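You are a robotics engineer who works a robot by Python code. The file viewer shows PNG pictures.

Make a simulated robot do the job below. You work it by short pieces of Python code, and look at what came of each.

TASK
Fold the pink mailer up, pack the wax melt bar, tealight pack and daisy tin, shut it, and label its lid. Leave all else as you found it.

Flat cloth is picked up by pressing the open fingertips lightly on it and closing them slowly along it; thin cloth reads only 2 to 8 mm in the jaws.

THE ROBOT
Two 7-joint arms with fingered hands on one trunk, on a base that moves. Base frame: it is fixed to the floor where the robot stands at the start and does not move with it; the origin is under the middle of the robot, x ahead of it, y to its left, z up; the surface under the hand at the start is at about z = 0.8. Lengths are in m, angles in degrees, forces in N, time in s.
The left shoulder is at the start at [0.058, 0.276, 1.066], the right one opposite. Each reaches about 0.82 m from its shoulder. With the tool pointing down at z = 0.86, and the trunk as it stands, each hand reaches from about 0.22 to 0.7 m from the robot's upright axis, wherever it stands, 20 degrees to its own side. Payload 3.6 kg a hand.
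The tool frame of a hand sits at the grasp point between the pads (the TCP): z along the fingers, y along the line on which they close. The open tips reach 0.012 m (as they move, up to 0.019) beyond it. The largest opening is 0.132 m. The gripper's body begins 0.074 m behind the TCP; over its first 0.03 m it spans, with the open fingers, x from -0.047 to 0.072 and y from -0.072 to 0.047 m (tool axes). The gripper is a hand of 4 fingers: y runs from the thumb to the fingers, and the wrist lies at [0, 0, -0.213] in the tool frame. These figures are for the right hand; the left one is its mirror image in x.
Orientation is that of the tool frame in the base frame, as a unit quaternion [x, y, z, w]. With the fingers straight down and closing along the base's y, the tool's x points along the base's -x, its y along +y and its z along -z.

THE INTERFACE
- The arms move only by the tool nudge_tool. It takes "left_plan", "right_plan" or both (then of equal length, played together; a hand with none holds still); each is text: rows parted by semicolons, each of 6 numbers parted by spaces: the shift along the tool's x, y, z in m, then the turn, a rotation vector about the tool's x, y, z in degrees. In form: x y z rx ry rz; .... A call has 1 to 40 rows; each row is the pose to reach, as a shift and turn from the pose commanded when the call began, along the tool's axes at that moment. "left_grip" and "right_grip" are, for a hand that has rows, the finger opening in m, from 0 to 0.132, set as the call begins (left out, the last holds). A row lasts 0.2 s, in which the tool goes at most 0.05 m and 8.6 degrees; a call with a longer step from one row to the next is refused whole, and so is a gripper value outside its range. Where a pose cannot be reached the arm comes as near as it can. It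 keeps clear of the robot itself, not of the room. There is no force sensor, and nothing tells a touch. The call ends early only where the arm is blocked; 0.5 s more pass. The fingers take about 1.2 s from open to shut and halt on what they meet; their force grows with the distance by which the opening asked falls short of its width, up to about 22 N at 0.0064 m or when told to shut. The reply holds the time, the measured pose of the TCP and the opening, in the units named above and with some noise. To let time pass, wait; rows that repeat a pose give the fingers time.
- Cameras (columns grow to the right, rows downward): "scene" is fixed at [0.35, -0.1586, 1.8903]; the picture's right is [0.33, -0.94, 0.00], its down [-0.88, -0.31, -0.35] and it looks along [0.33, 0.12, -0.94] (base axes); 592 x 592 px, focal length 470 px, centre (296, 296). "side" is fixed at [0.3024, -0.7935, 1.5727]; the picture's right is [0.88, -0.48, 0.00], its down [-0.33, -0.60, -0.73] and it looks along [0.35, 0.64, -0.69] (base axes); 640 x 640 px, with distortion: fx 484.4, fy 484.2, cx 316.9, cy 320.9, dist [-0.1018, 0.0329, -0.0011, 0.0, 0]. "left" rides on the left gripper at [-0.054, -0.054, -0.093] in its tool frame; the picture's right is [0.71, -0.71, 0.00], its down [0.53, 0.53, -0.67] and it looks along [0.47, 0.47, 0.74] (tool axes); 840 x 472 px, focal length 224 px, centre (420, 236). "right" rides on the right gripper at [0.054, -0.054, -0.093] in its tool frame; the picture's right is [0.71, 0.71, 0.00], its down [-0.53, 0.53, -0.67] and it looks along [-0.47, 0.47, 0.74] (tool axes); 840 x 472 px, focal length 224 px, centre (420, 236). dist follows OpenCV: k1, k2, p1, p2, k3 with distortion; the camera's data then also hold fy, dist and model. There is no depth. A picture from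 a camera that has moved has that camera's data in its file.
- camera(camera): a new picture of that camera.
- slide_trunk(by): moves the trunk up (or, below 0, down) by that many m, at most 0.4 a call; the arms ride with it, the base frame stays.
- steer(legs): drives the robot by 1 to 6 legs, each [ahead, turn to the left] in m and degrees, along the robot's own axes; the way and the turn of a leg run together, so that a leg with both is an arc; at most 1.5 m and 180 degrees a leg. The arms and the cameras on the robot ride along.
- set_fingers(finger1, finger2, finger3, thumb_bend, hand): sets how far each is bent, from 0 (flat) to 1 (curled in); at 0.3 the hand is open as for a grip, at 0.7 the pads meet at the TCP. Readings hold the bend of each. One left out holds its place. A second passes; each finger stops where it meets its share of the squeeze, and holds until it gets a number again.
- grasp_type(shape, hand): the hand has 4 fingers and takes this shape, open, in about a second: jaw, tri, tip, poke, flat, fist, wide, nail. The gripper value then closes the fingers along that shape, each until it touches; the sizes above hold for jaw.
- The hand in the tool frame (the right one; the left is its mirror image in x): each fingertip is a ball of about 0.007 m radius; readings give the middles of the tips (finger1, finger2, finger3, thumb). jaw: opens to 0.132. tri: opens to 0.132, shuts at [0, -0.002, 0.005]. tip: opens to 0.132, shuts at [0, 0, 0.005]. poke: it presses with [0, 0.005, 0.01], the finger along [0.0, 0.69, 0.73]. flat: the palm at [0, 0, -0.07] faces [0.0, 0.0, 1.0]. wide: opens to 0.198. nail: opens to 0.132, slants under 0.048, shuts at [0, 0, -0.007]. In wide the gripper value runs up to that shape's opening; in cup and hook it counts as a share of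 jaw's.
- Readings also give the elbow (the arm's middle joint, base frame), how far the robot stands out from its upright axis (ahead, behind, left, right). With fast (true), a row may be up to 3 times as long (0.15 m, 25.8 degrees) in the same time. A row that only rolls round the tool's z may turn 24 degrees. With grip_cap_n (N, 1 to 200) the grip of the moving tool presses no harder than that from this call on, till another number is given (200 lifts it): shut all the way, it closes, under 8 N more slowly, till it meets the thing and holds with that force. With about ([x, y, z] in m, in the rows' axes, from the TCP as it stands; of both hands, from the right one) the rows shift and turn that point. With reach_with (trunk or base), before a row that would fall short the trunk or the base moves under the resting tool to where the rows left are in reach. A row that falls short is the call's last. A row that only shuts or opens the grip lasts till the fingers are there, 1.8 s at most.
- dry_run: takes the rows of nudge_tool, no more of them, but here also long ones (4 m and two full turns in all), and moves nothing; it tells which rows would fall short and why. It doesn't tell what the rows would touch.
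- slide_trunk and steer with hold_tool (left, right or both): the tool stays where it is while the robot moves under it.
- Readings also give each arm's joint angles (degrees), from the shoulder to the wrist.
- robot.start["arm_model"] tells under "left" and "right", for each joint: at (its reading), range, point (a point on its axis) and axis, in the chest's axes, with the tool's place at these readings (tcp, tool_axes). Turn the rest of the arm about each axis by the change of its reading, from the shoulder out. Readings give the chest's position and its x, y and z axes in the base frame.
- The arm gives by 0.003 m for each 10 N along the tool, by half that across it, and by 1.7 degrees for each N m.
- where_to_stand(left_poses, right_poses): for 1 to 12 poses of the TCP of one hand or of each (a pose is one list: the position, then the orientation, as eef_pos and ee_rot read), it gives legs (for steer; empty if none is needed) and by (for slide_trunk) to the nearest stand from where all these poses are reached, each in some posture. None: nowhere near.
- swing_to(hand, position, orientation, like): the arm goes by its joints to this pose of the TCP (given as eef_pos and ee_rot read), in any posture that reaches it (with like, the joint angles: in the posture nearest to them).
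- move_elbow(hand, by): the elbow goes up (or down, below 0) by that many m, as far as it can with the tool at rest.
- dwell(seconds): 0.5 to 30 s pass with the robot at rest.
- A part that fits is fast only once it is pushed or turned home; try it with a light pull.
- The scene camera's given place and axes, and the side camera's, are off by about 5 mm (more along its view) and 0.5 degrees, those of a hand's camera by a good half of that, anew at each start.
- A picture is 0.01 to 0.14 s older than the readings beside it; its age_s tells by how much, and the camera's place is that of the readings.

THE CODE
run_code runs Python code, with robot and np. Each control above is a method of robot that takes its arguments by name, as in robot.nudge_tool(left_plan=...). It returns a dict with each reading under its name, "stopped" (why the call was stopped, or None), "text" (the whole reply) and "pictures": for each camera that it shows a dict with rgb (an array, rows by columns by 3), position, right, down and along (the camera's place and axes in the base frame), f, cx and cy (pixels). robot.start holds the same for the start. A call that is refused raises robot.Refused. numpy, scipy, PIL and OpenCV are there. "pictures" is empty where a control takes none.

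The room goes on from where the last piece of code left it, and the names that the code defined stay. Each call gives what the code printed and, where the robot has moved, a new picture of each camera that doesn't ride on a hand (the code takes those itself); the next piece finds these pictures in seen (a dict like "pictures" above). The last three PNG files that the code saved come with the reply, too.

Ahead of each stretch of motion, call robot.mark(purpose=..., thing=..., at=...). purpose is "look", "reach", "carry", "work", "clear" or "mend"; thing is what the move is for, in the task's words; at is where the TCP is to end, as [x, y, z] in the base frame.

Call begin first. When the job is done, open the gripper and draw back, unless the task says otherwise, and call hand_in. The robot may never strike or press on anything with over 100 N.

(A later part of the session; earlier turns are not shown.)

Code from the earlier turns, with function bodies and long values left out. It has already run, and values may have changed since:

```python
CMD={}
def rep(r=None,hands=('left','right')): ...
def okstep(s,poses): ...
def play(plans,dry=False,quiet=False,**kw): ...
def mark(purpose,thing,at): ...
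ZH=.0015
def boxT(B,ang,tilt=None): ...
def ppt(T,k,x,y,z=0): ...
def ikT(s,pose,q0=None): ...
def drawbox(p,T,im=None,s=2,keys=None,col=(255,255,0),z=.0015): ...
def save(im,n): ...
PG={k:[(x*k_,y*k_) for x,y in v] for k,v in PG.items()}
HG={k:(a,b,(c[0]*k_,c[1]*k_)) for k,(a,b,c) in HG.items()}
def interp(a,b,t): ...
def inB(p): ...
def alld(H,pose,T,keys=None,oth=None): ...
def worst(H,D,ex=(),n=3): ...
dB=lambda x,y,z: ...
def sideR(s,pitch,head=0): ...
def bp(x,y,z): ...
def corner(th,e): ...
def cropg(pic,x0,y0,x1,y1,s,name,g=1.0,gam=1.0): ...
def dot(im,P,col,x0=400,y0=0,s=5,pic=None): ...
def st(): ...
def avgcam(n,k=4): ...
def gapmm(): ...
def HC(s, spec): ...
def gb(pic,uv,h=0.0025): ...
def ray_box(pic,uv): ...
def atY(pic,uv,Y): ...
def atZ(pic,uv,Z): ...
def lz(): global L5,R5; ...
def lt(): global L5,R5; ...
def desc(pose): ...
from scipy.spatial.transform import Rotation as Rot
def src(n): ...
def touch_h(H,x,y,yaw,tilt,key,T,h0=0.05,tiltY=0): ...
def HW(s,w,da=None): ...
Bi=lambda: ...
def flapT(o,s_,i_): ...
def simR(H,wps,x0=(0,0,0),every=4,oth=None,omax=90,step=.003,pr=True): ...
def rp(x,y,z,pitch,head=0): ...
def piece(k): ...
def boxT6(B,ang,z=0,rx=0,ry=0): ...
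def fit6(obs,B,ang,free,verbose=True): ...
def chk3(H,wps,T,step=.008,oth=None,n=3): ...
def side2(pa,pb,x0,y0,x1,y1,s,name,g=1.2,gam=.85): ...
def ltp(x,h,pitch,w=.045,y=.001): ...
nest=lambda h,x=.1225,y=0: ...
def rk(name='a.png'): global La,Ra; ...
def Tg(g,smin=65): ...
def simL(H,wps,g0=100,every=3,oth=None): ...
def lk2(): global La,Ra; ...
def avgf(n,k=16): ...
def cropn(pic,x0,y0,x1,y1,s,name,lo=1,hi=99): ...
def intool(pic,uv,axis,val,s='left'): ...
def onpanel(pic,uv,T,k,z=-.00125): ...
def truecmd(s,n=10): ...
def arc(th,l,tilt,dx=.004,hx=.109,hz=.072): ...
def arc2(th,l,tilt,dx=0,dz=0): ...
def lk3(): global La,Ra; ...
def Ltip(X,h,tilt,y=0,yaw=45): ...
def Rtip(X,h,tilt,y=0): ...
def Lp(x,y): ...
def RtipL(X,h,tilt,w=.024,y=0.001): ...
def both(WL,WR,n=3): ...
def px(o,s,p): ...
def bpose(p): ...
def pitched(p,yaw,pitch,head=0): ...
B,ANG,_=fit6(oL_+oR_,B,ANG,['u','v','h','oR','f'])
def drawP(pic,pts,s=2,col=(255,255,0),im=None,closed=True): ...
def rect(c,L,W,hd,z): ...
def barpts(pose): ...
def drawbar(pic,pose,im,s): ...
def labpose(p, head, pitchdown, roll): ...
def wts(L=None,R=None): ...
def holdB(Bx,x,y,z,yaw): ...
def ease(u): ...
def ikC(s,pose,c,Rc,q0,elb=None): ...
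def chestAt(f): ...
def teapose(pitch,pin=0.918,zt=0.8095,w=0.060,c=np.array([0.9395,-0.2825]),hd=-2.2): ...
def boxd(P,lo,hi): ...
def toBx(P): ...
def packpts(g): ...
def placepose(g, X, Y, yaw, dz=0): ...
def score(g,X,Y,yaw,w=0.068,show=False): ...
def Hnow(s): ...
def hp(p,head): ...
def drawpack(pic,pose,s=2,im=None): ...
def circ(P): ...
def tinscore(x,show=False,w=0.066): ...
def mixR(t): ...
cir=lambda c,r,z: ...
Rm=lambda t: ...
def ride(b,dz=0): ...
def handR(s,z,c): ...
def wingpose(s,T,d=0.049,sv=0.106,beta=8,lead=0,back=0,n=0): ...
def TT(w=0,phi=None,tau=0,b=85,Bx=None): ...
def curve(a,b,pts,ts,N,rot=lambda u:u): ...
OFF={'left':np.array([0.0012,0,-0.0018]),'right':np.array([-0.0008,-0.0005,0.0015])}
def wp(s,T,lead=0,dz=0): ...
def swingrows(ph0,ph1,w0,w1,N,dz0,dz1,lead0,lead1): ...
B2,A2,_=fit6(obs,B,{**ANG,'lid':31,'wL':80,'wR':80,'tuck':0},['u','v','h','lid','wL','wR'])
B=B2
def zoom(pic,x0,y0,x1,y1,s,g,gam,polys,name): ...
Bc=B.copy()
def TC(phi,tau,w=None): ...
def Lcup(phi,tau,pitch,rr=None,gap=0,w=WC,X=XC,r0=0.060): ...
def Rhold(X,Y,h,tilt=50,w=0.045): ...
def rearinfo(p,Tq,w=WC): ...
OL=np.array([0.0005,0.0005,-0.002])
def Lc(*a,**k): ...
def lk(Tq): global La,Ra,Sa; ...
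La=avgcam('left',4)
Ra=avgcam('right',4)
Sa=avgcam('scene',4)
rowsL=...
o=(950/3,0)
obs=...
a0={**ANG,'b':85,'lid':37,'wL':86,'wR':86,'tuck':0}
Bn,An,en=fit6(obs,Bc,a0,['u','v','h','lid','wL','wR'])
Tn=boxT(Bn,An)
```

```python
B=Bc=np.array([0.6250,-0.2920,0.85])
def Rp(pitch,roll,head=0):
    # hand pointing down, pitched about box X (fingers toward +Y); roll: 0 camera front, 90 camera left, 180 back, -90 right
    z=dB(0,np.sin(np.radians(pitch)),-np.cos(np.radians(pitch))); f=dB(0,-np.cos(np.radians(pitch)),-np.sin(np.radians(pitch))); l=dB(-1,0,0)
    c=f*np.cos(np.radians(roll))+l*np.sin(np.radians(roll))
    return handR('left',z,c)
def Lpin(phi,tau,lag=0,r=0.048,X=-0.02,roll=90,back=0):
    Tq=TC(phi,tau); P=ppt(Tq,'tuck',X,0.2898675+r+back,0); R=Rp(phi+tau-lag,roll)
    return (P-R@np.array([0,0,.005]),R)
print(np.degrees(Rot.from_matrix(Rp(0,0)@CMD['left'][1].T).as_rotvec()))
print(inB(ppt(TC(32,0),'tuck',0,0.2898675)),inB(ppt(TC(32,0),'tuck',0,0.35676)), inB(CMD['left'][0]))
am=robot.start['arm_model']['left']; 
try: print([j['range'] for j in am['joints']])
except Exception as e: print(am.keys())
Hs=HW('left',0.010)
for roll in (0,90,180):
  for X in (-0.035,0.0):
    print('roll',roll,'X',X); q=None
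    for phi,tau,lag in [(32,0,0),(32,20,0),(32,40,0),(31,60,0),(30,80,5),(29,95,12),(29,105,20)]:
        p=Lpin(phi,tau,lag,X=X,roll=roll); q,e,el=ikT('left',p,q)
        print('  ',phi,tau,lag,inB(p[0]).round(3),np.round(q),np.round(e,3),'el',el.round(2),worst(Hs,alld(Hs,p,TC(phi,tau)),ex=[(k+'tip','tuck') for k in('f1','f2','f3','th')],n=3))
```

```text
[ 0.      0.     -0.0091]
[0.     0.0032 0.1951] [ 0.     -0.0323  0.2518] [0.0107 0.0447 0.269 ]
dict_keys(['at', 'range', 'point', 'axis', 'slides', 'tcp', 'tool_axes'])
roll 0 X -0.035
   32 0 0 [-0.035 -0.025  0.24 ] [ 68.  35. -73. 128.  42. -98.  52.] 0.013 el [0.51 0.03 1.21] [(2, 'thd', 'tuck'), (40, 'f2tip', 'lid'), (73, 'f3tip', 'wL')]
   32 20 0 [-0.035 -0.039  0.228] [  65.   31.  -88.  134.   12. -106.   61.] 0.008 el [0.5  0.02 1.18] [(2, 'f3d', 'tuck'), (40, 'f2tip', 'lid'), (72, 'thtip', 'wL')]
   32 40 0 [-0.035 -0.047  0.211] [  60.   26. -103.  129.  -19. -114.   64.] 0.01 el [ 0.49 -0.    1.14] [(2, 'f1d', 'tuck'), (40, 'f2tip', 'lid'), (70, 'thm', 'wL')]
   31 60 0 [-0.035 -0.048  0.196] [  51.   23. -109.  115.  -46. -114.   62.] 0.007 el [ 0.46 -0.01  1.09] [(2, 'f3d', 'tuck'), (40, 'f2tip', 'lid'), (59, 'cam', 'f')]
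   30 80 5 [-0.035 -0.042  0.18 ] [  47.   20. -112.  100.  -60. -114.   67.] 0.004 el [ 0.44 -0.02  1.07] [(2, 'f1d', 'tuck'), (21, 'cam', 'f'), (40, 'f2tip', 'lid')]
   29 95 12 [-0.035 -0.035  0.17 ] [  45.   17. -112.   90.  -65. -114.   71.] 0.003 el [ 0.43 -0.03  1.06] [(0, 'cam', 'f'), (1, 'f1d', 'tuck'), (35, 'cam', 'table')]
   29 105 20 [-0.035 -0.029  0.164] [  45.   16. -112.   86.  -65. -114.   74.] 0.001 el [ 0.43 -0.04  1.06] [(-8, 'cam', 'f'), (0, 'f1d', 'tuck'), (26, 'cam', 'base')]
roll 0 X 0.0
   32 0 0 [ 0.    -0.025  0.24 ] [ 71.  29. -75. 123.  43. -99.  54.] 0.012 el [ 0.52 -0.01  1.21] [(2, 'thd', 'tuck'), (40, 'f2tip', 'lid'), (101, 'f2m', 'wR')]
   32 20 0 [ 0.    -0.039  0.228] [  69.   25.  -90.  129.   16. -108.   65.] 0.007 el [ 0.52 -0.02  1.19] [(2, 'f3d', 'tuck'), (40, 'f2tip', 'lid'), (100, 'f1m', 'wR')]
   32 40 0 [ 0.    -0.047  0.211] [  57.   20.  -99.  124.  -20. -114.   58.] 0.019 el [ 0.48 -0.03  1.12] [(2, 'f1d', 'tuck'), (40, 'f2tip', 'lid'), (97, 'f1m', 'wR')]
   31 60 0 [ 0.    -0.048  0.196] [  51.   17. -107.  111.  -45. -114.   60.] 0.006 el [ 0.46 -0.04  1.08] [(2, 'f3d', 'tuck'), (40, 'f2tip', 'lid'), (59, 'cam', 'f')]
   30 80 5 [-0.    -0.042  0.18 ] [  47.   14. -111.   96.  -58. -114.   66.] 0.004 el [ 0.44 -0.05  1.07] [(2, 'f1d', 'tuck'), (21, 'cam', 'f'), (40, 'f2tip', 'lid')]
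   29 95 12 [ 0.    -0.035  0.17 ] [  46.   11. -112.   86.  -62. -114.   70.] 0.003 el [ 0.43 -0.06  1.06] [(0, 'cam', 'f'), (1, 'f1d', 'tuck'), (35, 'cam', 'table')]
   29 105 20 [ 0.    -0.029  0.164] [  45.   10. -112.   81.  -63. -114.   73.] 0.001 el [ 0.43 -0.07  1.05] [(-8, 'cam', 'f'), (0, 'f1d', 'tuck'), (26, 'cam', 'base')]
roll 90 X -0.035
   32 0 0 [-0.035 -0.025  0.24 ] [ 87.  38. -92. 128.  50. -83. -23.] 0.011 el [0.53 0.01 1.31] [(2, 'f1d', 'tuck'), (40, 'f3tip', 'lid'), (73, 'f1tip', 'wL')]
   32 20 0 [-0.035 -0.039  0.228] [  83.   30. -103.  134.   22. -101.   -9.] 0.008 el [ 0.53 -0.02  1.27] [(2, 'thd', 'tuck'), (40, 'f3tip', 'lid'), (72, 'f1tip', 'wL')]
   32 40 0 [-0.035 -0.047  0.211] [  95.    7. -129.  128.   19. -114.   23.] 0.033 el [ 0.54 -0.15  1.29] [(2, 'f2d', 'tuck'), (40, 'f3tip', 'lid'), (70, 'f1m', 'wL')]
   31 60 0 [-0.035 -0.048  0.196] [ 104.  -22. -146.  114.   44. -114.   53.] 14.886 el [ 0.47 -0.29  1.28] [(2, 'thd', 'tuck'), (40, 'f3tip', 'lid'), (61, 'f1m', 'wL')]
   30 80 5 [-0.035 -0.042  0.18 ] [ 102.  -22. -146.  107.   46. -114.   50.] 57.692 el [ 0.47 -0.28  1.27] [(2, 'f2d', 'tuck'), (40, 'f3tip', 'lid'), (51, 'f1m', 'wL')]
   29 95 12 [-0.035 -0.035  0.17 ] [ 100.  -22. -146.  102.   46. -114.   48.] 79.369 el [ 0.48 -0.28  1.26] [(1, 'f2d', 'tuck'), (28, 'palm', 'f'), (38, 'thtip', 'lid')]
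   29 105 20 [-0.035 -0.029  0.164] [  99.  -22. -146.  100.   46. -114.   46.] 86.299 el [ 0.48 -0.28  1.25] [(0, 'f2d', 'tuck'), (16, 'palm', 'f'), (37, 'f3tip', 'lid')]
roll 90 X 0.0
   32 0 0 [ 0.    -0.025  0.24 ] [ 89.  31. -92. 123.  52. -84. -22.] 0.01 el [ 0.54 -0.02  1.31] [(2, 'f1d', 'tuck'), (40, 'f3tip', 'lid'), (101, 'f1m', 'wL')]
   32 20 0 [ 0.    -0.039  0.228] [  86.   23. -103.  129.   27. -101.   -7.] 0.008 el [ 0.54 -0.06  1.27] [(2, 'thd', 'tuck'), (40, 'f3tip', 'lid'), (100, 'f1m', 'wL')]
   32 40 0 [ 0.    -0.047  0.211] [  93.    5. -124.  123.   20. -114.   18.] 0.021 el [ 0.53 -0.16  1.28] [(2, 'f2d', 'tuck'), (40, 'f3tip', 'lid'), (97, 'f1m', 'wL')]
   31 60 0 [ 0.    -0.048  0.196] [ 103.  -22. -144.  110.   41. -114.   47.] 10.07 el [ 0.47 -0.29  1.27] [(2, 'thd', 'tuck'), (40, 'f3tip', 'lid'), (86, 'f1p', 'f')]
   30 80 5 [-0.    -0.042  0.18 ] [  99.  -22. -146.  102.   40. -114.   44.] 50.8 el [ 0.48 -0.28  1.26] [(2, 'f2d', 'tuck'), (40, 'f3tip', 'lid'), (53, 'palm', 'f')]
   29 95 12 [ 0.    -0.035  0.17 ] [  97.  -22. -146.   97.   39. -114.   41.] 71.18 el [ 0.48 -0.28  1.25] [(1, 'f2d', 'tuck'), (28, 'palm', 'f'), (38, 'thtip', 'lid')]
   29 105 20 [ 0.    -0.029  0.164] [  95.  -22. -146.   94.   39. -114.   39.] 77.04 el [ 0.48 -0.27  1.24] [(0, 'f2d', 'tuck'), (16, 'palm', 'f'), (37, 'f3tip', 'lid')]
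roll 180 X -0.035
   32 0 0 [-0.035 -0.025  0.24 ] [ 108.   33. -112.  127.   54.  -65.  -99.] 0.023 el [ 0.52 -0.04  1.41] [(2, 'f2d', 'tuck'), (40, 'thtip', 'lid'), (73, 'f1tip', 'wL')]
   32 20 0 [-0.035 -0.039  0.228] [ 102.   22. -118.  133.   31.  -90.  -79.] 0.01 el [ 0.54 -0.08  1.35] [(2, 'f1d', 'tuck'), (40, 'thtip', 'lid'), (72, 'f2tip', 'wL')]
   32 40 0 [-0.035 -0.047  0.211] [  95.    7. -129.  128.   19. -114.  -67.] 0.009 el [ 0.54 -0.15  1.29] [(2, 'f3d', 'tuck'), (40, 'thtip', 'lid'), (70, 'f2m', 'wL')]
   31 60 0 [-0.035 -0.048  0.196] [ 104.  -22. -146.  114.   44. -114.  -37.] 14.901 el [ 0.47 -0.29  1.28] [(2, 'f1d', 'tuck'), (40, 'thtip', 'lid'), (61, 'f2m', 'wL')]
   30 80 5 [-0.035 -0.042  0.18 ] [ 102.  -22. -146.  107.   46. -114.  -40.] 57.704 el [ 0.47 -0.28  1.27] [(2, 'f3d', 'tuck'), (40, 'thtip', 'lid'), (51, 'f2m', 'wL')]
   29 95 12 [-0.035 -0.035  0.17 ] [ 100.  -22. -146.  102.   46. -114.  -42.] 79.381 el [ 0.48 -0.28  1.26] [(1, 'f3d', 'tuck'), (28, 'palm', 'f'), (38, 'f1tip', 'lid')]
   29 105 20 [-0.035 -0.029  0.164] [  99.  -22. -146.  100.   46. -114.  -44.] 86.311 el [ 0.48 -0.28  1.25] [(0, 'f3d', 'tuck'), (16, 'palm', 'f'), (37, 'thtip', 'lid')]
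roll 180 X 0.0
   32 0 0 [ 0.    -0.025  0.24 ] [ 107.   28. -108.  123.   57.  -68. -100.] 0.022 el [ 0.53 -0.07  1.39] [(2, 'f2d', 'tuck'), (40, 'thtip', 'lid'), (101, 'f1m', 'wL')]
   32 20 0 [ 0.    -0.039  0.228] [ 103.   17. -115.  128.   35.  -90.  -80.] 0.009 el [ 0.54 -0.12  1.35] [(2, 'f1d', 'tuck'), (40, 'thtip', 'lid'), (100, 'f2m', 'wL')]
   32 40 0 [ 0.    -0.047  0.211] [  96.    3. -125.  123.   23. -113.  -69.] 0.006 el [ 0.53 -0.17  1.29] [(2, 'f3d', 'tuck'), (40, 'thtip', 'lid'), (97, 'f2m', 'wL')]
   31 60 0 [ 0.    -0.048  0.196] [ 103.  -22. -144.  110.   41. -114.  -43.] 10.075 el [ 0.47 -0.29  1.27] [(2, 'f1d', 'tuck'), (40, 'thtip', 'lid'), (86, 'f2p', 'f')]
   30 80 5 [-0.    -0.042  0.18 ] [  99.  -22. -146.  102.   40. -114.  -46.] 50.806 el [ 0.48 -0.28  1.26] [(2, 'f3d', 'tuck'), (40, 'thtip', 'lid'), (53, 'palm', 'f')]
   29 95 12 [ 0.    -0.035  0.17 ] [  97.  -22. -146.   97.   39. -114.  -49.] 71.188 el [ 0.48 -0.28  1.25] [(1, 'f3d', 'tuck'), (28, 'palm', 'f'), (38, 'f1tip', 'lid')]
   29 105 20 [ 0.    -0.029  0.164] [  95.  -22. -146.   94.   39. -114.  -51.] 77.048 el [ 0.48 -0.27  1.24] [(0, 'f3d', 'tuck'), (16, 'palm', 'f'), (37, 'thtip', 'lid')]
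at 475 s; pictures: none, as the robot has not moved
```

```python
print(am['range'])
def Rp(pitch,roll,psi=0):
    z=dB(0,np.sin(np.radians(pitch)),-np.cos(np.radians(pitch))); f=dB(0,-np.cos(np.radians(pitch)),-np.sin(np.radians(pitch))); l=dB(-1,0,0)
    s,c_=np.sin(np.radians(psi)),np.cos(np.radians(psi))
    z2=z*c_-l*s; l2=l*c_+z*s
    c=f*np.cos(np.radians(roll))+l2*np.sin(np.radians(roll))
    return handR('left',z2,c)
def Lpin(phi,tau,lag=0,r=0.048,X=-0.02,roll=90,back=0,psi=25):
    Tq=TC(phi,tau); P=ppt(Tq,'tuck',X,0.2898675+r,0); R=Rp(phi+tau-lag,roll,psi)
    return (P-R@np.array([0,0,.005+back]),R)
for roll in (0,90,180):
  for psi in (20,35):
    print('roll',roll,'psi',psi); q=None
    for phi,tau,lag in [(32,0,0),(32,20,0),(32,40,0),(31,60,0),(30,80,5),(29,95,12),(29,105,20)]:
        p=Lpin(phi,tau,lag,X=0,roll=roll,psi=psi); q,e,el=ikT('left',p,q)
        print('  ',phi,tau,lag,inB(p[0]).round(3),np.round(q),np.round(e,3),'el',el.round(2),worst(Hs,alld(Hs,p,TC(phi,tau)),ex=[(k+'tip','tuck') for k in('f1','f2','f3','th')]+[(k+'d','tuck') for k in('f1','f2','f3','th')],n=3))
```

```text
[[-66.0, 170.0], [-23.0, 147.0], [-147.0, 147.0], [2.0, 144.0], [-164.0, 164.0], [-115.0, 115.0], [-172.0, 172.0]]
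roll 0 psi 20
   32 0 0 [-0.002 -0.025  0.24 ] [ 56.  39. -64. 130.  38. -80.  41.] 0.015 el [0.47 0.07 1.17] [(7, 'thm', 'tuck'), (37, 'thtip', 'lid'), (94, 'thm', 'wL')]
   32 20 0 [-0.002 -0.038  0.228] [ 48.  38. -75. 136.   3. -82.  43.] 0.009 el [0.44 0.07 1.12] [(7, 'f2m', 'tuck'), (37, 'f3tip', 'lid'), (93, 'thm', 'wL')]
   32 40 0 [-0.002 -0.047  0.211] [ 40.  36. -87. 131. -32. -79.  47.] 0.009 el [0.41 0.07 1.09] [(7, 'thm', 'tuck'), (37, 'f3tip', 'lid'), (87, 'thp', 'wL')]
   31 60 0 [-0.002 -0.047  0.196] [ 38.  34. -96. 118. -61. -79.  56.] 0.007 el [0.4  0.06 1.07] [(7, 'f3m', 'tuck'), (37, 'f3tip', 'lid'), (53, 'cam', 'f')]
   30 80 5 [-0.002 -0.042  0.18 ] [  37.   30. -100.  104.  -77.  -82.   65.] 0.005 el [0.4  0.04 1.06] [(6, 'f1m', 'tuck'), (14, 'cam', 'f'), (37, 'f3tip', 'lid')]
   29 95 12 [-0.002 -0.034  0.17 ] [  37.   27. -101.   94.  -83.  -85.   70.] 0.003 el [0.4  0.02 1.05] [(-6, 'cam', 'f'), (4, 'f1m', 'tuck'), (36, 'f3tip', 'lid')]
   29 105 20 [-0.002 -0.029  0.164] [  37.   25. -102.   90.  -85.  -86.   72.] 0.001 el [0.4  0.02 1.05] [(-14, 'cam', 'f'), (1, 'f1m', 'tuck'), (27, 'cam', 'base')]
roll 0 psi 35
   32 0 0 [-0.003 -0.024  0.239] [ 44.  45. -55. 129.  43. -62.  26.] 0.016 el [0.42 0.1  1.14] [(7, 'thm', 'tuck'), (35, 'f3tip', 'lid'), (86, 'thp', 'wL')]
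   32 20 0 [-0.003 -0.038  0.227] [ 30.  43. -58. 135.  11. -57.  24.] 0.009 el [0.37 0.1  1.08] [(7, 'f3m', 'tuck'), (35, 'f3tip', 'lid'), (83, 'thp', 'wL')]
   32 40 0 [-0.003 -0.046  0.211] [ 15.  39. -59. 130. -21. -42.  21.] 0.011 el [0.29 0.09 1.04] [(7, 'f3m', 'tuck'), (35, 'f3tip', 'lid'), (76, 'thp', 'wL')]
   31 60 0 [-0.003 -0.047  0.196] [ -6.  25. -44. 118. -48. -11.  15.] 0.024 el [0.19 0.02 0.99] [(7, 'f3m', 'tuck'), (35, 'thtip', 'lid'), (43, 'cam', 'f')]
   30 80 5 [-0.003 -0.042  0.18 ] [-16.   7. -28. 104. -45.  20.  -8.] 0.017 el [ 0.15 -0.07  0.98] [(2, 'cam', 'f'), (6, 'f1m', 'tuck'), (35, 'f3tip', 'lid')]
   29 95 12 [-0.003 -0.034  0.171] [-14.   1. -23.  96. -43.  33. -17.] 0.006 el [ 0.16 -0.09  0.97] [(-18, 'cam', 'f'), (4, 'f1m', 'tuck'), (28, 'cam', 'iL')]
   29 105 20 [-0.003 -0.029  0.164] [-13.  -0. -21.  92. -42.  37. -20.] 0.002 el [ 0.17 -0.1   0.97] [(-12, 'cam', 'f'), (1, 'f1m', 'tuck'), (27, 'cam', 'iL')]
roll 90 psi 20
   32 0 0 [-0.002 -0.025  0.24 ] [ 79.  45. -88. 130.  40. -64. -29.] 0.015 el [0.5  0.06 1.28] [(7, 'f2m', 'tuck'), (37, 'f1tip', 'lid'), (94, 'f1m', 'wL')]
   32 20 0 [-0.002 -0.038  0.228] [ 70.  40. -95. 136.   5. -80. -23.] 0.01 el [0.5  0.05 1.22] [(7, 'f3m', 'tuck'), (37, 'f1tip', 'lid'), (93, 'f1m', 'wL')]
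   32 40 0 [-0.002 -0.047  0.211] [  63.   34. -107.  131.  -27.  -91.  -23.] 0.008 el [0.49 0.03 1.17] [(7, 'f1m', 'tuck'), (37, 'thtip', 'lid'), (87, 'f1p', 'wL')]
   31 60 0 [-0.002 -0.047  0.196] [  58.   28. -116.  118.  -50.  -98.  -21.] 0.005 el [0.48 0.01 1.13] [(7, 'thm', 'tuck'), (37, 'thtip', 'lid'), (76, 'f1p', 'wL')]
   30 80 5 [-0.002 -0.042  0.18 ] [  55.   23. -121.  103.  -62. -102.  -18.] 0.004 el [ 0.47 -0.01  1.11] [(6, 'f2m', 'tuck'), (37, 'thtip', 'lid'), (50, 'palm', 'f')]
   29 95 12 [-0.002 -0.034  0.17 ] [  54.   20. -122.   94.  -66. -104.  -15.] 0.002 el [ 0.46 -0.02  1.1 ] [(4, 'f2m', 'tuck'), (26, 'palm', 'f'), (36, 'thtip', 'lid')]
   29 105 20 [-0.002 -0.029  0.164] [  53.   19. -122.   89.  -67. -104.  -13.] 0.001 el [ 0.46 -0.03  1.09] [(1, 'f2m', 'tuck'), (14, 'palm', 'f'), (34, 'thtip', 'lid')]
roll 90 psi 35
   32 0 0 [-0.003 -0.024  0.239] [ 71.  54. -86. 130.  35. -44. -36.] 0.018 el [0.47 0.11 1.26] [(7, 'f1m', 'tuck'), (35, 'thtip', 'lid'), (77, 'cam', 'wL')]
   32 20 0 [-0.003 -0.038  0.227] [ 55.  51. -84. 135.  -0. -55. -35.] 0.01 el [0.44 0.12 1.18] [(7, 'thm', 'tuck'), (35, 'thtip', 'lid'), (76, 'cam', 'wL')]
   32 40 0 [-0.003 -0.046  0.211] [ 42.  47. -88. 131. -35. -56. -35.] 0.01 el [0.4  0.11 1.12] [(7, 'thm', 'tuck'), (35, 'thtip', 'lid'), (71, 'cam', 'wL')]
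   31 60 0 [-0.003 -0.047  0.196] [ 37.  43. -92. 119. -67. -58. -26.] 0.01 el [0.38 0.1  1.09] [(7, 'thm', 'tuck'), (35, 'f1tip', 'lid'), (56, 'cam', 'wL')]
   30 80 5 [-0.003 -0.042  0.18 ] [ 37.  38. -96. 106. -86. -64. -17.] 0.007 el [0.39 0.08 1.08] [(6, 'f2m', 'tuck'), (35, 'thtip', 'lid'), (37, 'cam', 'wL')]
   29 95 12 [-0.003 -0.034  0.171] [ 37.  35. -97.  97. -93. -68. -13.] 0.003 el [0.39 0.06 1.07] [(4, 'f2m', 'tuck'), (23, 'cam', 'wL'), (24, 'palm', 'f')]
   29 105 20 [-0.003 -0.029  0.164] [ 37.  34. -98.  93. -95. -69. -11.] 0.001 el [0.39 0.06 1.07] [(1, 'f2m', 'tuck'), (13, 'palm', 'f'), (16, 'cam', 'wL')]
roll 180 psi 20
   32 0 0 [-0.002 -0.025  0.24 ] [  13.  -14.  -21.  128.   -1. -108.  151.] 0.022 el [ 0.3  -0.17  1.  ] [(7, 'f3m', 'tuck'), (37, 'f2tip', 'lid'), (94, 'f2m', 'wL')]
   32 20 0 [-0.002 -0.038  0.228] [ -2.  -4. -34. 134.  -7. -79. 151.] 0.009 el [ 0.22 -0.12  0.97] [(7, 'thm', 'tuck'), (37, 'f1tip', 'lid'), (93, 'f2m', 'wL')]
   32 40 0 [-0.002 -0.047  0.211] [-15.   4. -40. 130. -18. -43. 153.] 0.011 el [ 0.15 -0.09  0.97] [(7, 'f2m', 'tuck'), (37, 'f1tip', 'lid'), (87, 'f2p', 'wL')]
   31 60 0 [-0.002 -0.047  0.196] [-23.   0. -35. 116. -26.  -6. 149.] 0.012 el [ 0.11 -0.11  0.99] [(7, 'f1m', 'tuck'), (37, 'f1tip', 'lid'), (76, 'f2p', 'wL')]
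   30 80 5 [-0.002 -0.042  0.18 ] [-23.  -5. -28. 102. -25.  21. 142.] 0.009 el [ 0.12 -0.14  0.99] [(6, 'f3m', 'tuck'), (37, 'f1tip', 'lid'), (50, 'palm', 'f')]
   29 95 12 [-0.002 -0.034  0.17 ] [-19.  -7. -24.  92. -24.  33. 138.] 0.005 el [ 0.14 -0.15  0.98] [(4, 'f3m', 'tuck'), (26, 'palm', 'f'), (36, 'f1tip', 'lid')]
   29 105 20 [-0.002 -0.029  0.164] [-17.  -8. -23.  88. -24.  37. 137.] 0.002 el [ 0.15 -0.15  0.98] [(1, 'f3m', 'tuck'), (14, 'palm', 'f'), (34, 'f1tip', 'lid')]
roll 180 psi 35
   32 0 0 [-0.003 -0.024  0.239] [  10.  -15.  -10.  127.   18. -104.  144.] 0.02 el [ 0.29 -0.17  0.99] [(7, 'f2m', 'tuck'), (35, 'f1tip', 'lid'), (86, 'f2p', 'wL')]
   32 20 0 [-0.003 -0.038  0.227] [ -6.  -9. -20. 133.  18. -77. 131.] 0.008 el [ 0.21 -0.14  0.97] [(7, 'f1m', 'tuck'), (35, 'f1tip', 'lid'), (83, 'f2p', 'wL')]
   32 40 0 [-0.003 -0.046  0.211] [-16.   2. -27. 129.  24. -43. 118.] 0.011 el [ 0.15 -0.1   0.98] [(7, 'f1m', 'tuck'), (35, 'f1tip', 'lid'), (76, 'f2p', 'wL')]
   31 60 0 [-0.003 -0.047  0.196] [-13.  16. -36. 118.  26.  -8. 115.] 0.012 el [ 0.15 -0.02  0.98] [(7, 'f1m', 'tuck'), (35, 'f2tip', 'lid'), (66, 'f2p', 'wL')]
   30 80 5 [-0.003 -0.042  0.18 ] [ -7.  20. -42. 105.  21.  16. 115.] 0.008 el [0.19 0.   0.98] [(6, 'f3m', 'tuck'), (35, 'f1tip', 'lid'), (46, 'palm', 'f')]
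   29 95 12 [-0.003 -0.034  0.171] [ -3.  20. -44.  96.  18.  28. 116.] 0.004 el [0.21 0.   0.98] [(4, 'f3m', 'tuck'), (24, 'palm', 'f'), (34, 'f1tip', 'lid')]
   29 105 20 [-0.003 -0.029  0.164] [ -1.  19. -44.  92.  18.  32. 116.] 0.002 el [ 0.22 -0.    0.98] [(1, 'f3m', 'tuck'), (13, 'palm', 'f'), (32, 'f1tip', 'lid')]
at 475 s; pictures: none, as the robot has not moved
```

```python
PS=22; XP=0.0
def LP(*a,**k):
    k={'X':XP,'psi':PS,'roll':90,**k}; p=Lpin(*a,**k); return (p[0]+OL,p[1])
pre=LP(32,0,back=0.040); pin=LP(32,0)
print(inB(pre[0]),inB(pin[0]),np.degrees(Rot.from_matrix(pre[1]@CMD['left'][1].T).magnitude()))
mid=bp(-0.004,-0.012,0.297)
app=curve(CMD['left'],pre,[mid],[0,.55,1],17)
print(okstep('left',app))
H3=HW('left',0.03); Tq=TC(32,0)
for i,p in enumerate(app[::2]):
    H_=H3 if i>=2 else HW('left',0.08)
    print(inB(p[0]).round(3),worst(H_,alld(H_,p,Tq),n=2))
ins=[interp(pre,pin,t) for t in (.3,.6,.85,1)]
for p in ins: print(inB(p[0]).round(3),worst(H3,alld(H3,p,Tq),n=2))
FOLD=[(32,0,0),(32,8,0),(32,16,0),(32,24,0),(32,32,0),(32,40,0),(31.5,48,0),(31,56,0),(30.5,64,0),(30,72,0),(30,80,2),(29.5,88,5),(29,96,10),(29,102,14)]
fold=[LP(*x) for x in FOLD[1:]]
r=play({'left':app+ins+fold},dry=True)
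```

```text
[-0.0173 -0.0439  0.2692] [-0.0024 -0.0242  0.2377] 101.90261318743133
True
[0.01  0.041 0.273] [(32, 'f1tip', 'tuck'), (63, 'f1tip', 'lid')]
[0.007 0.03  0.281] [(23, 'f1tip', 'tuck'), (70, 'f1tip', 'lid')]
[0.004 0.016 0.29 ] [(33, 'f1d', 'tuck'), (77, 'f1tip', 'lid')]
[0.    0.002 0.295] [(27, 'f1tip', 'tuck'), (83, 'f1tip', 'lid')]
[-0.004 -0.011  0.297] [(24, 'f1tip', 'tuck'), (86, 'f1tip', 'lid')]
[-0.008 -0.022  0.294] [(20, 'f1tip', 'tuck'), (86, 'f1tip', 'lid')]
[-0.012 -0.032  0.287] [(15, 'f1tip', 'tuck'), (81, 'f1tip', 'lid')]
[-0.015 -0.039  0.277] [(11, 'f1tip', 'tuck'), (76, 'f1tip', 'lid')]
[-0.017 -0.044  0.269] [(10, 'thtip', 'tuck'), (70, 'thtip', 'lid')]
[-0.013 -0.038  0.26 ] [(6, 'thtip', 'tuck'), (59, 'thtip', 'lid')]
[-0.008 -0.032  0.25 ] [(6, 'thtip', 'tuck'), (49, 'thtip', 'lid')]
[-0.005 -0.027  0.242] [(6, 'thtip', 'tuck'), (40, 'thtip', 'lid')]
[-0.002 -0.024  0.238] [(6, 'thtip', 'tuck'), (34, 'thtip', 'lid')]
dry: every row is in reach
left fingertips at the last pose, as now bent (base frame): [[0.661, -0.144, 0.944], [0.651, -0.207, 0.933], [0.622, -0.214, 0.991], [0.632, -0.15, 1.002]]
at 475 s; pictures: scene, side
```

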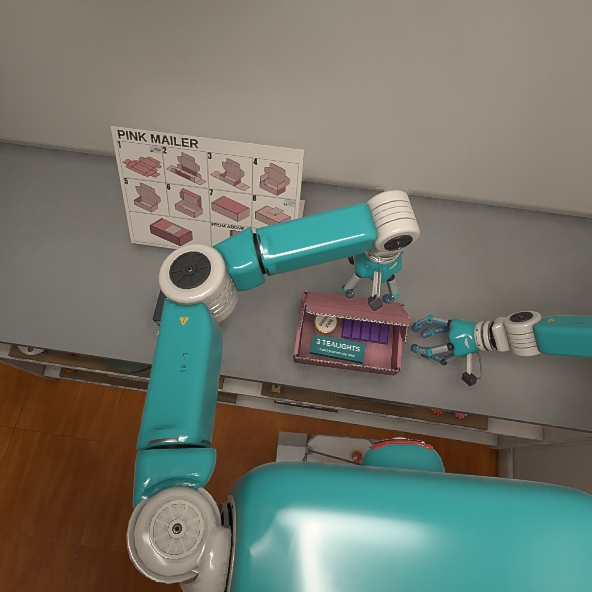

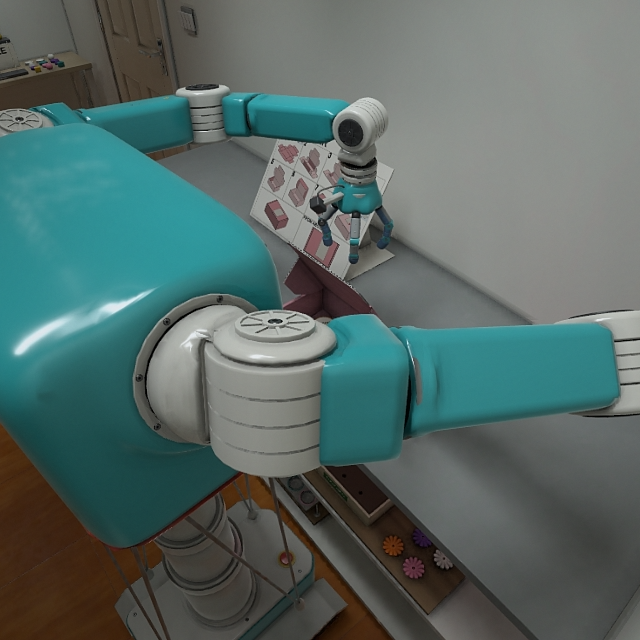

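```python
app=curve(CMD['left'],pin,[mid,pre[0]],[0,.42,.76,1],21,rot=lambda u:u/0.76)
H36=HW('left',0.036)
print(okstep('left',app),[worst(H36,alld(H36,p,Tq),n=1)[0][0] for p in app])
rh=Rhold(0.117,-0.005,0.0825)
rp=curve(CMD['right'],rh,[Rhold(0.120,-0.005,0.091)[0]],[0,.65,1],9); rp=rp+[rp[-1]]*(len(app)-len(rp))
assert okstep('left',app)
mark('reach','tuck flap of the pink mailer',pin[0])
r=play({'left':app,'right':rp},left_grip=0.036)
st(); lk(TC(32,0))
```

```text
True [44, 40, 37, 34, 31, 28, 25, 24, 23, 21, 19, 16, 15, 14, 11, 7, 5, 6, 6, 7, 9]
TEXT ["left joints allow a turn about the tool's z of: [240.0, -260.0]", "right joints allow a turn about the tool's z of: [120.0, -330.0]"]
left p [ 0.5989 -0.2903  1.0378] err mm [-1.8 -0.3  0.1] rot err [ 0.2 -0.1  0.1] w 0.036 q [73.1, 46.2, -81.5, 131.0, 39.9, -66.0, -34.5] elbow [0.497 0.072 1.25 ]
right p [ 0.6204 -0.4261  0.8678] err mm [-1.6  0.2 -1.9] rot err [ 0.1 -0.   0.1] w 0.0465 q [72.7, 43.0, -116.6, 92.2, 20.8, 13.7, 89.7] elbow [ 0.553 -0.763  1.23 ]
R [ 0.134  -0.0066  0.0678] f1 [ 0.1168 -0.0272  0.0805]  L [-0.0021 -0.026   0.2378] [array([-0.0162, -0.034 ,  0.2193]), array([ 0.0162, -0.0419,  0.23  ]), array([ 0.0156, -0.0121,  0.2485])]
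at 480 s; pictures: scene, side, a.png, b.png, c.png
```

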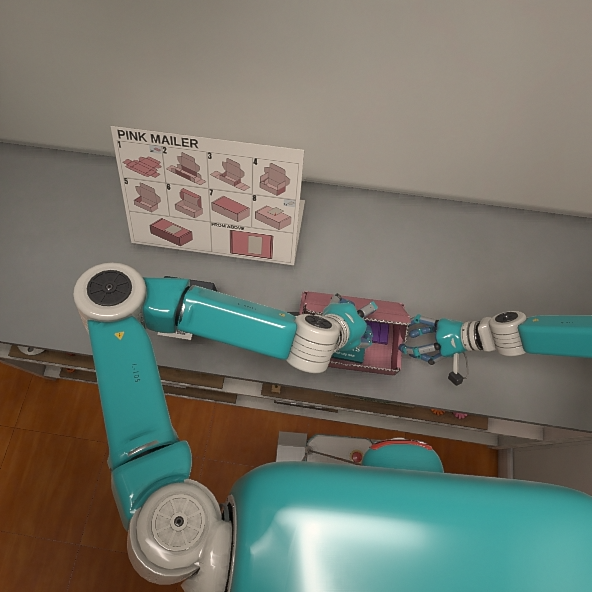

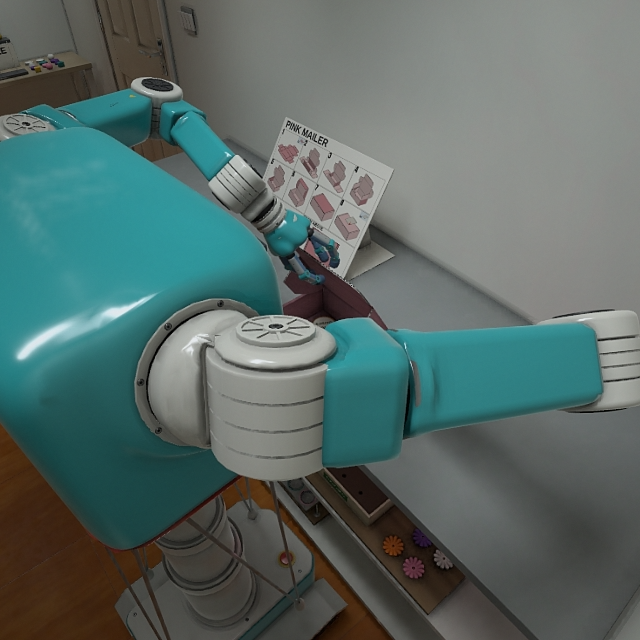

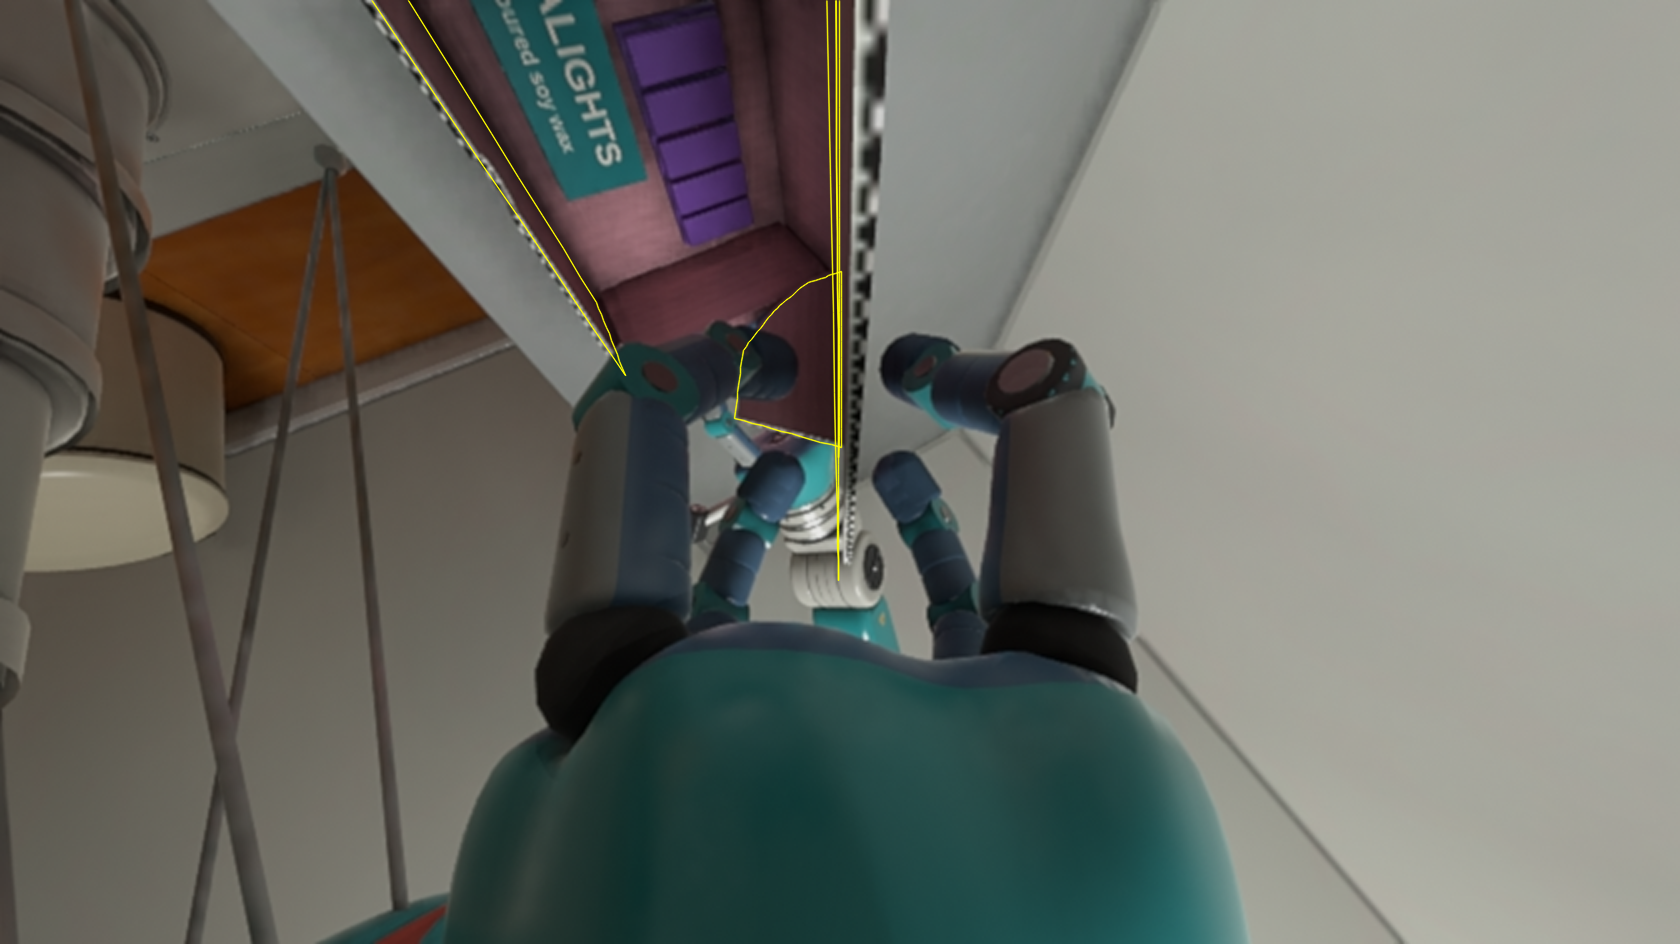

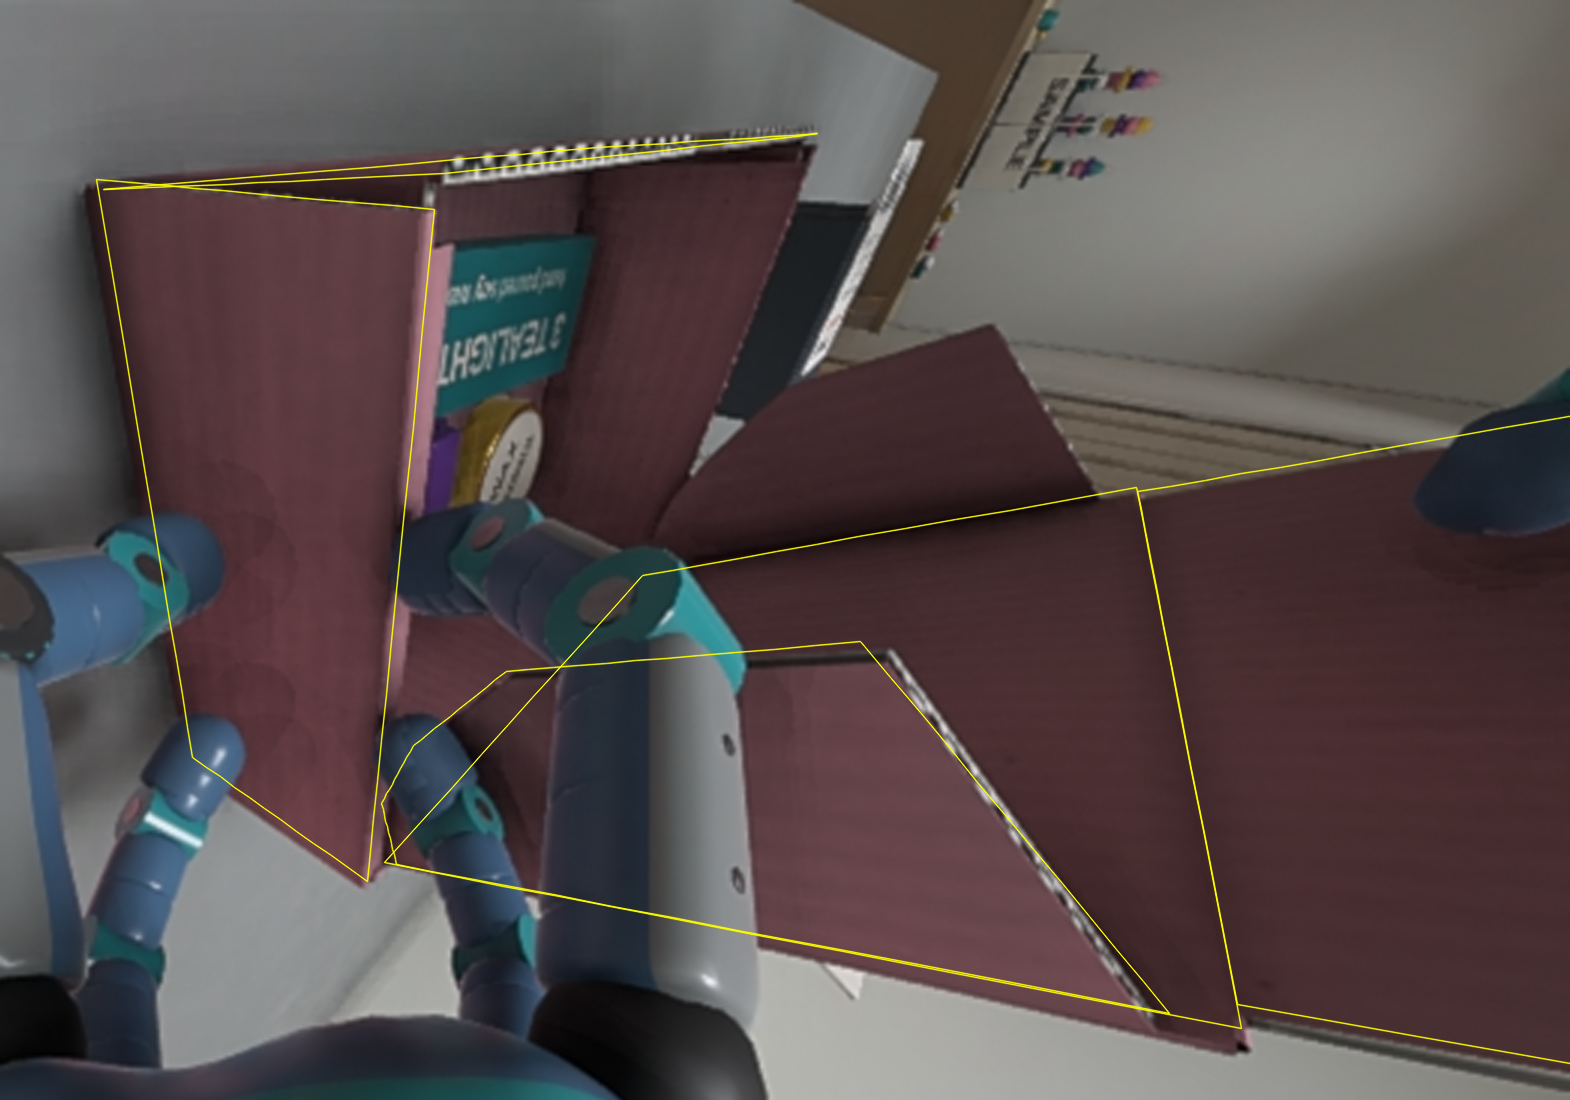

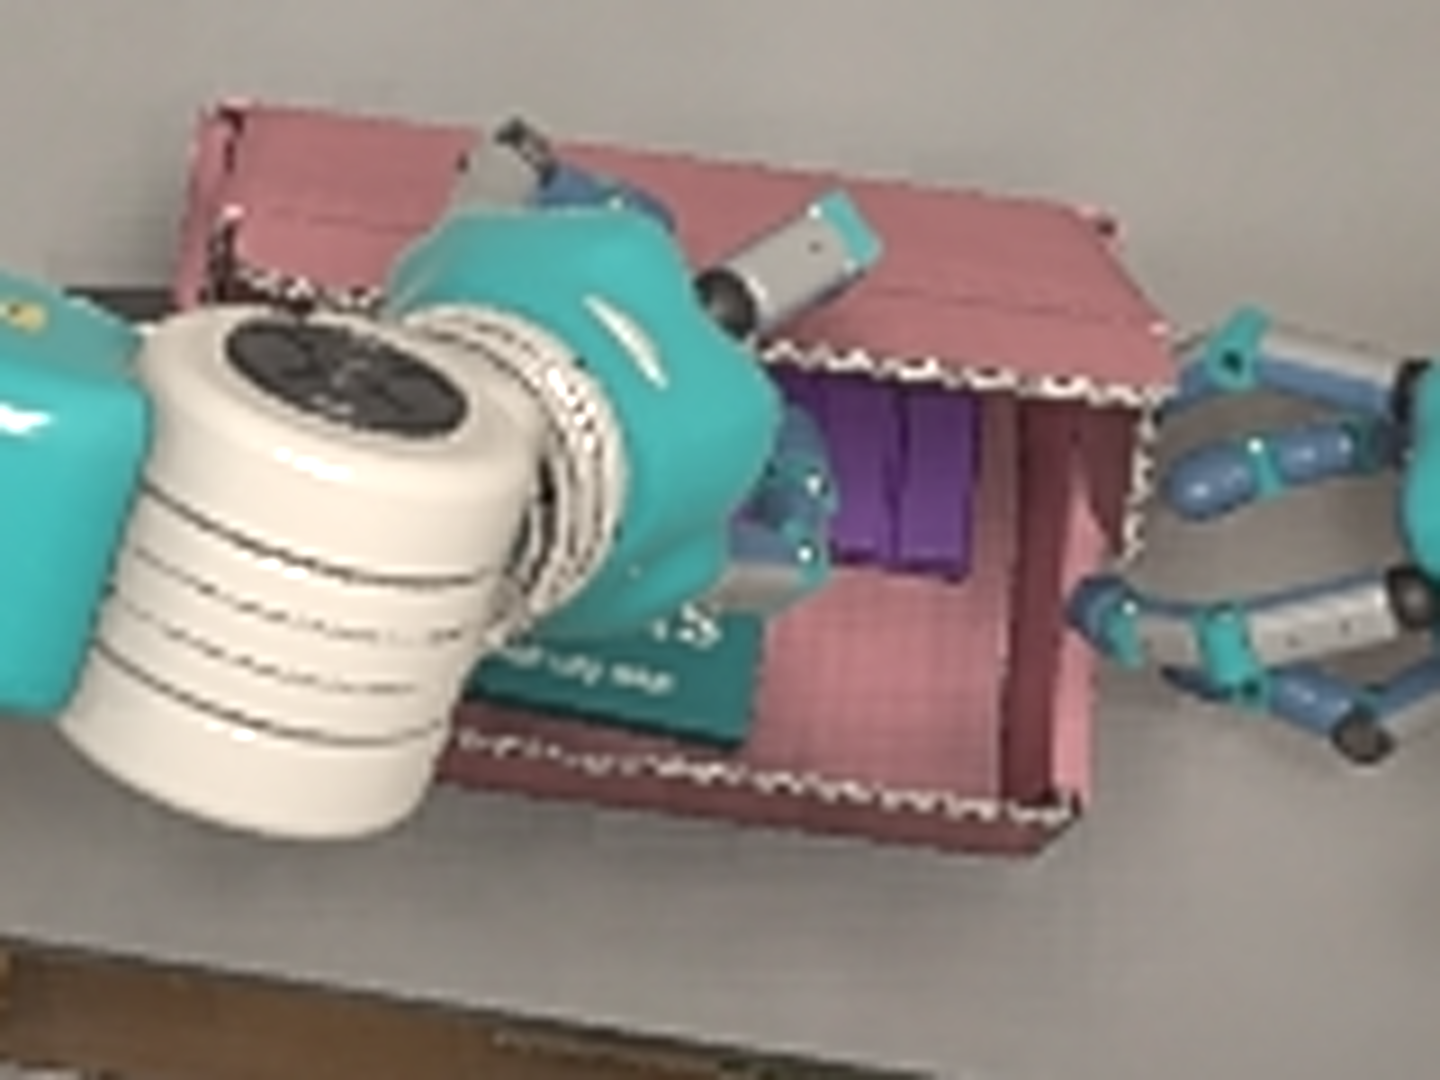

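```python
mark('work','tuck flap of the pink mailer',pin[0])
rh=Rhold(0.1165,-0.005,0.0795)
r=play({'left':[CMD['left']]*3,'right':[interp(CMD['right'],rh,.5),rh,rh]},left_grip=0.0)
st(); print(np.round(r['left_fingertips'],4),np.round(r['right_fingertips'],4)); lk(TC(32,0))
```

```text
TEXT ["left joints allow a turn about the tool's z of: [240.0, -260.0]", "right joints allow a turn about the tool's z of: [120.0, -330.0]"]
left p [ 0.599  -0.2911  1.0391] err mm [-1.8 -1.1  1.4] rot err [ 0.2 -0.1  0.1] w 0.0147 q [73.1, 46.1, -81.5, 131.0, 40.0, -66.1, -34.4] elbow [0.495 0.072 1.25 ]
right p [ 0.6235 -0.4249  0.8691] err mm [1.5 0.9 2.4] rot err [ 0.4 -0.   0.1] w 0.0469 q [72.4, 42.8, -116.4, 91.8, 20.8, 14.0, 89.5] elbow [ 0.55  -0.763  1.227]
R [ 0.1329 -0.0035  0.0691] f1 [ 0.1147 -0.0246  0.0818]  L [-0.0013 -0.026   0.2391] [array([-0.0062, -0.0282,  0.2274]), array([ 0.0088, -0.0321,  0.2325]), array([ 0.0113, -0.0151,  0.2436])]
[[-0.0113  0.0002  0.0063]
 [-0.0001  0.0121  0.0059]
 [ 0.016  -0.0005  0.0065]
 [ 0.0002 -0.0175  0.0058]] [[ 0.0301  0.0002  0.006 ]
 [ 0.0004  0.0287  0.0053]
 [-0.0294  0.0005  0.0048]
 [ 0.0004 -0.0296  0.0044]]
at 482 s; pictures: scene, side, a.png, b.png, c.png
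```

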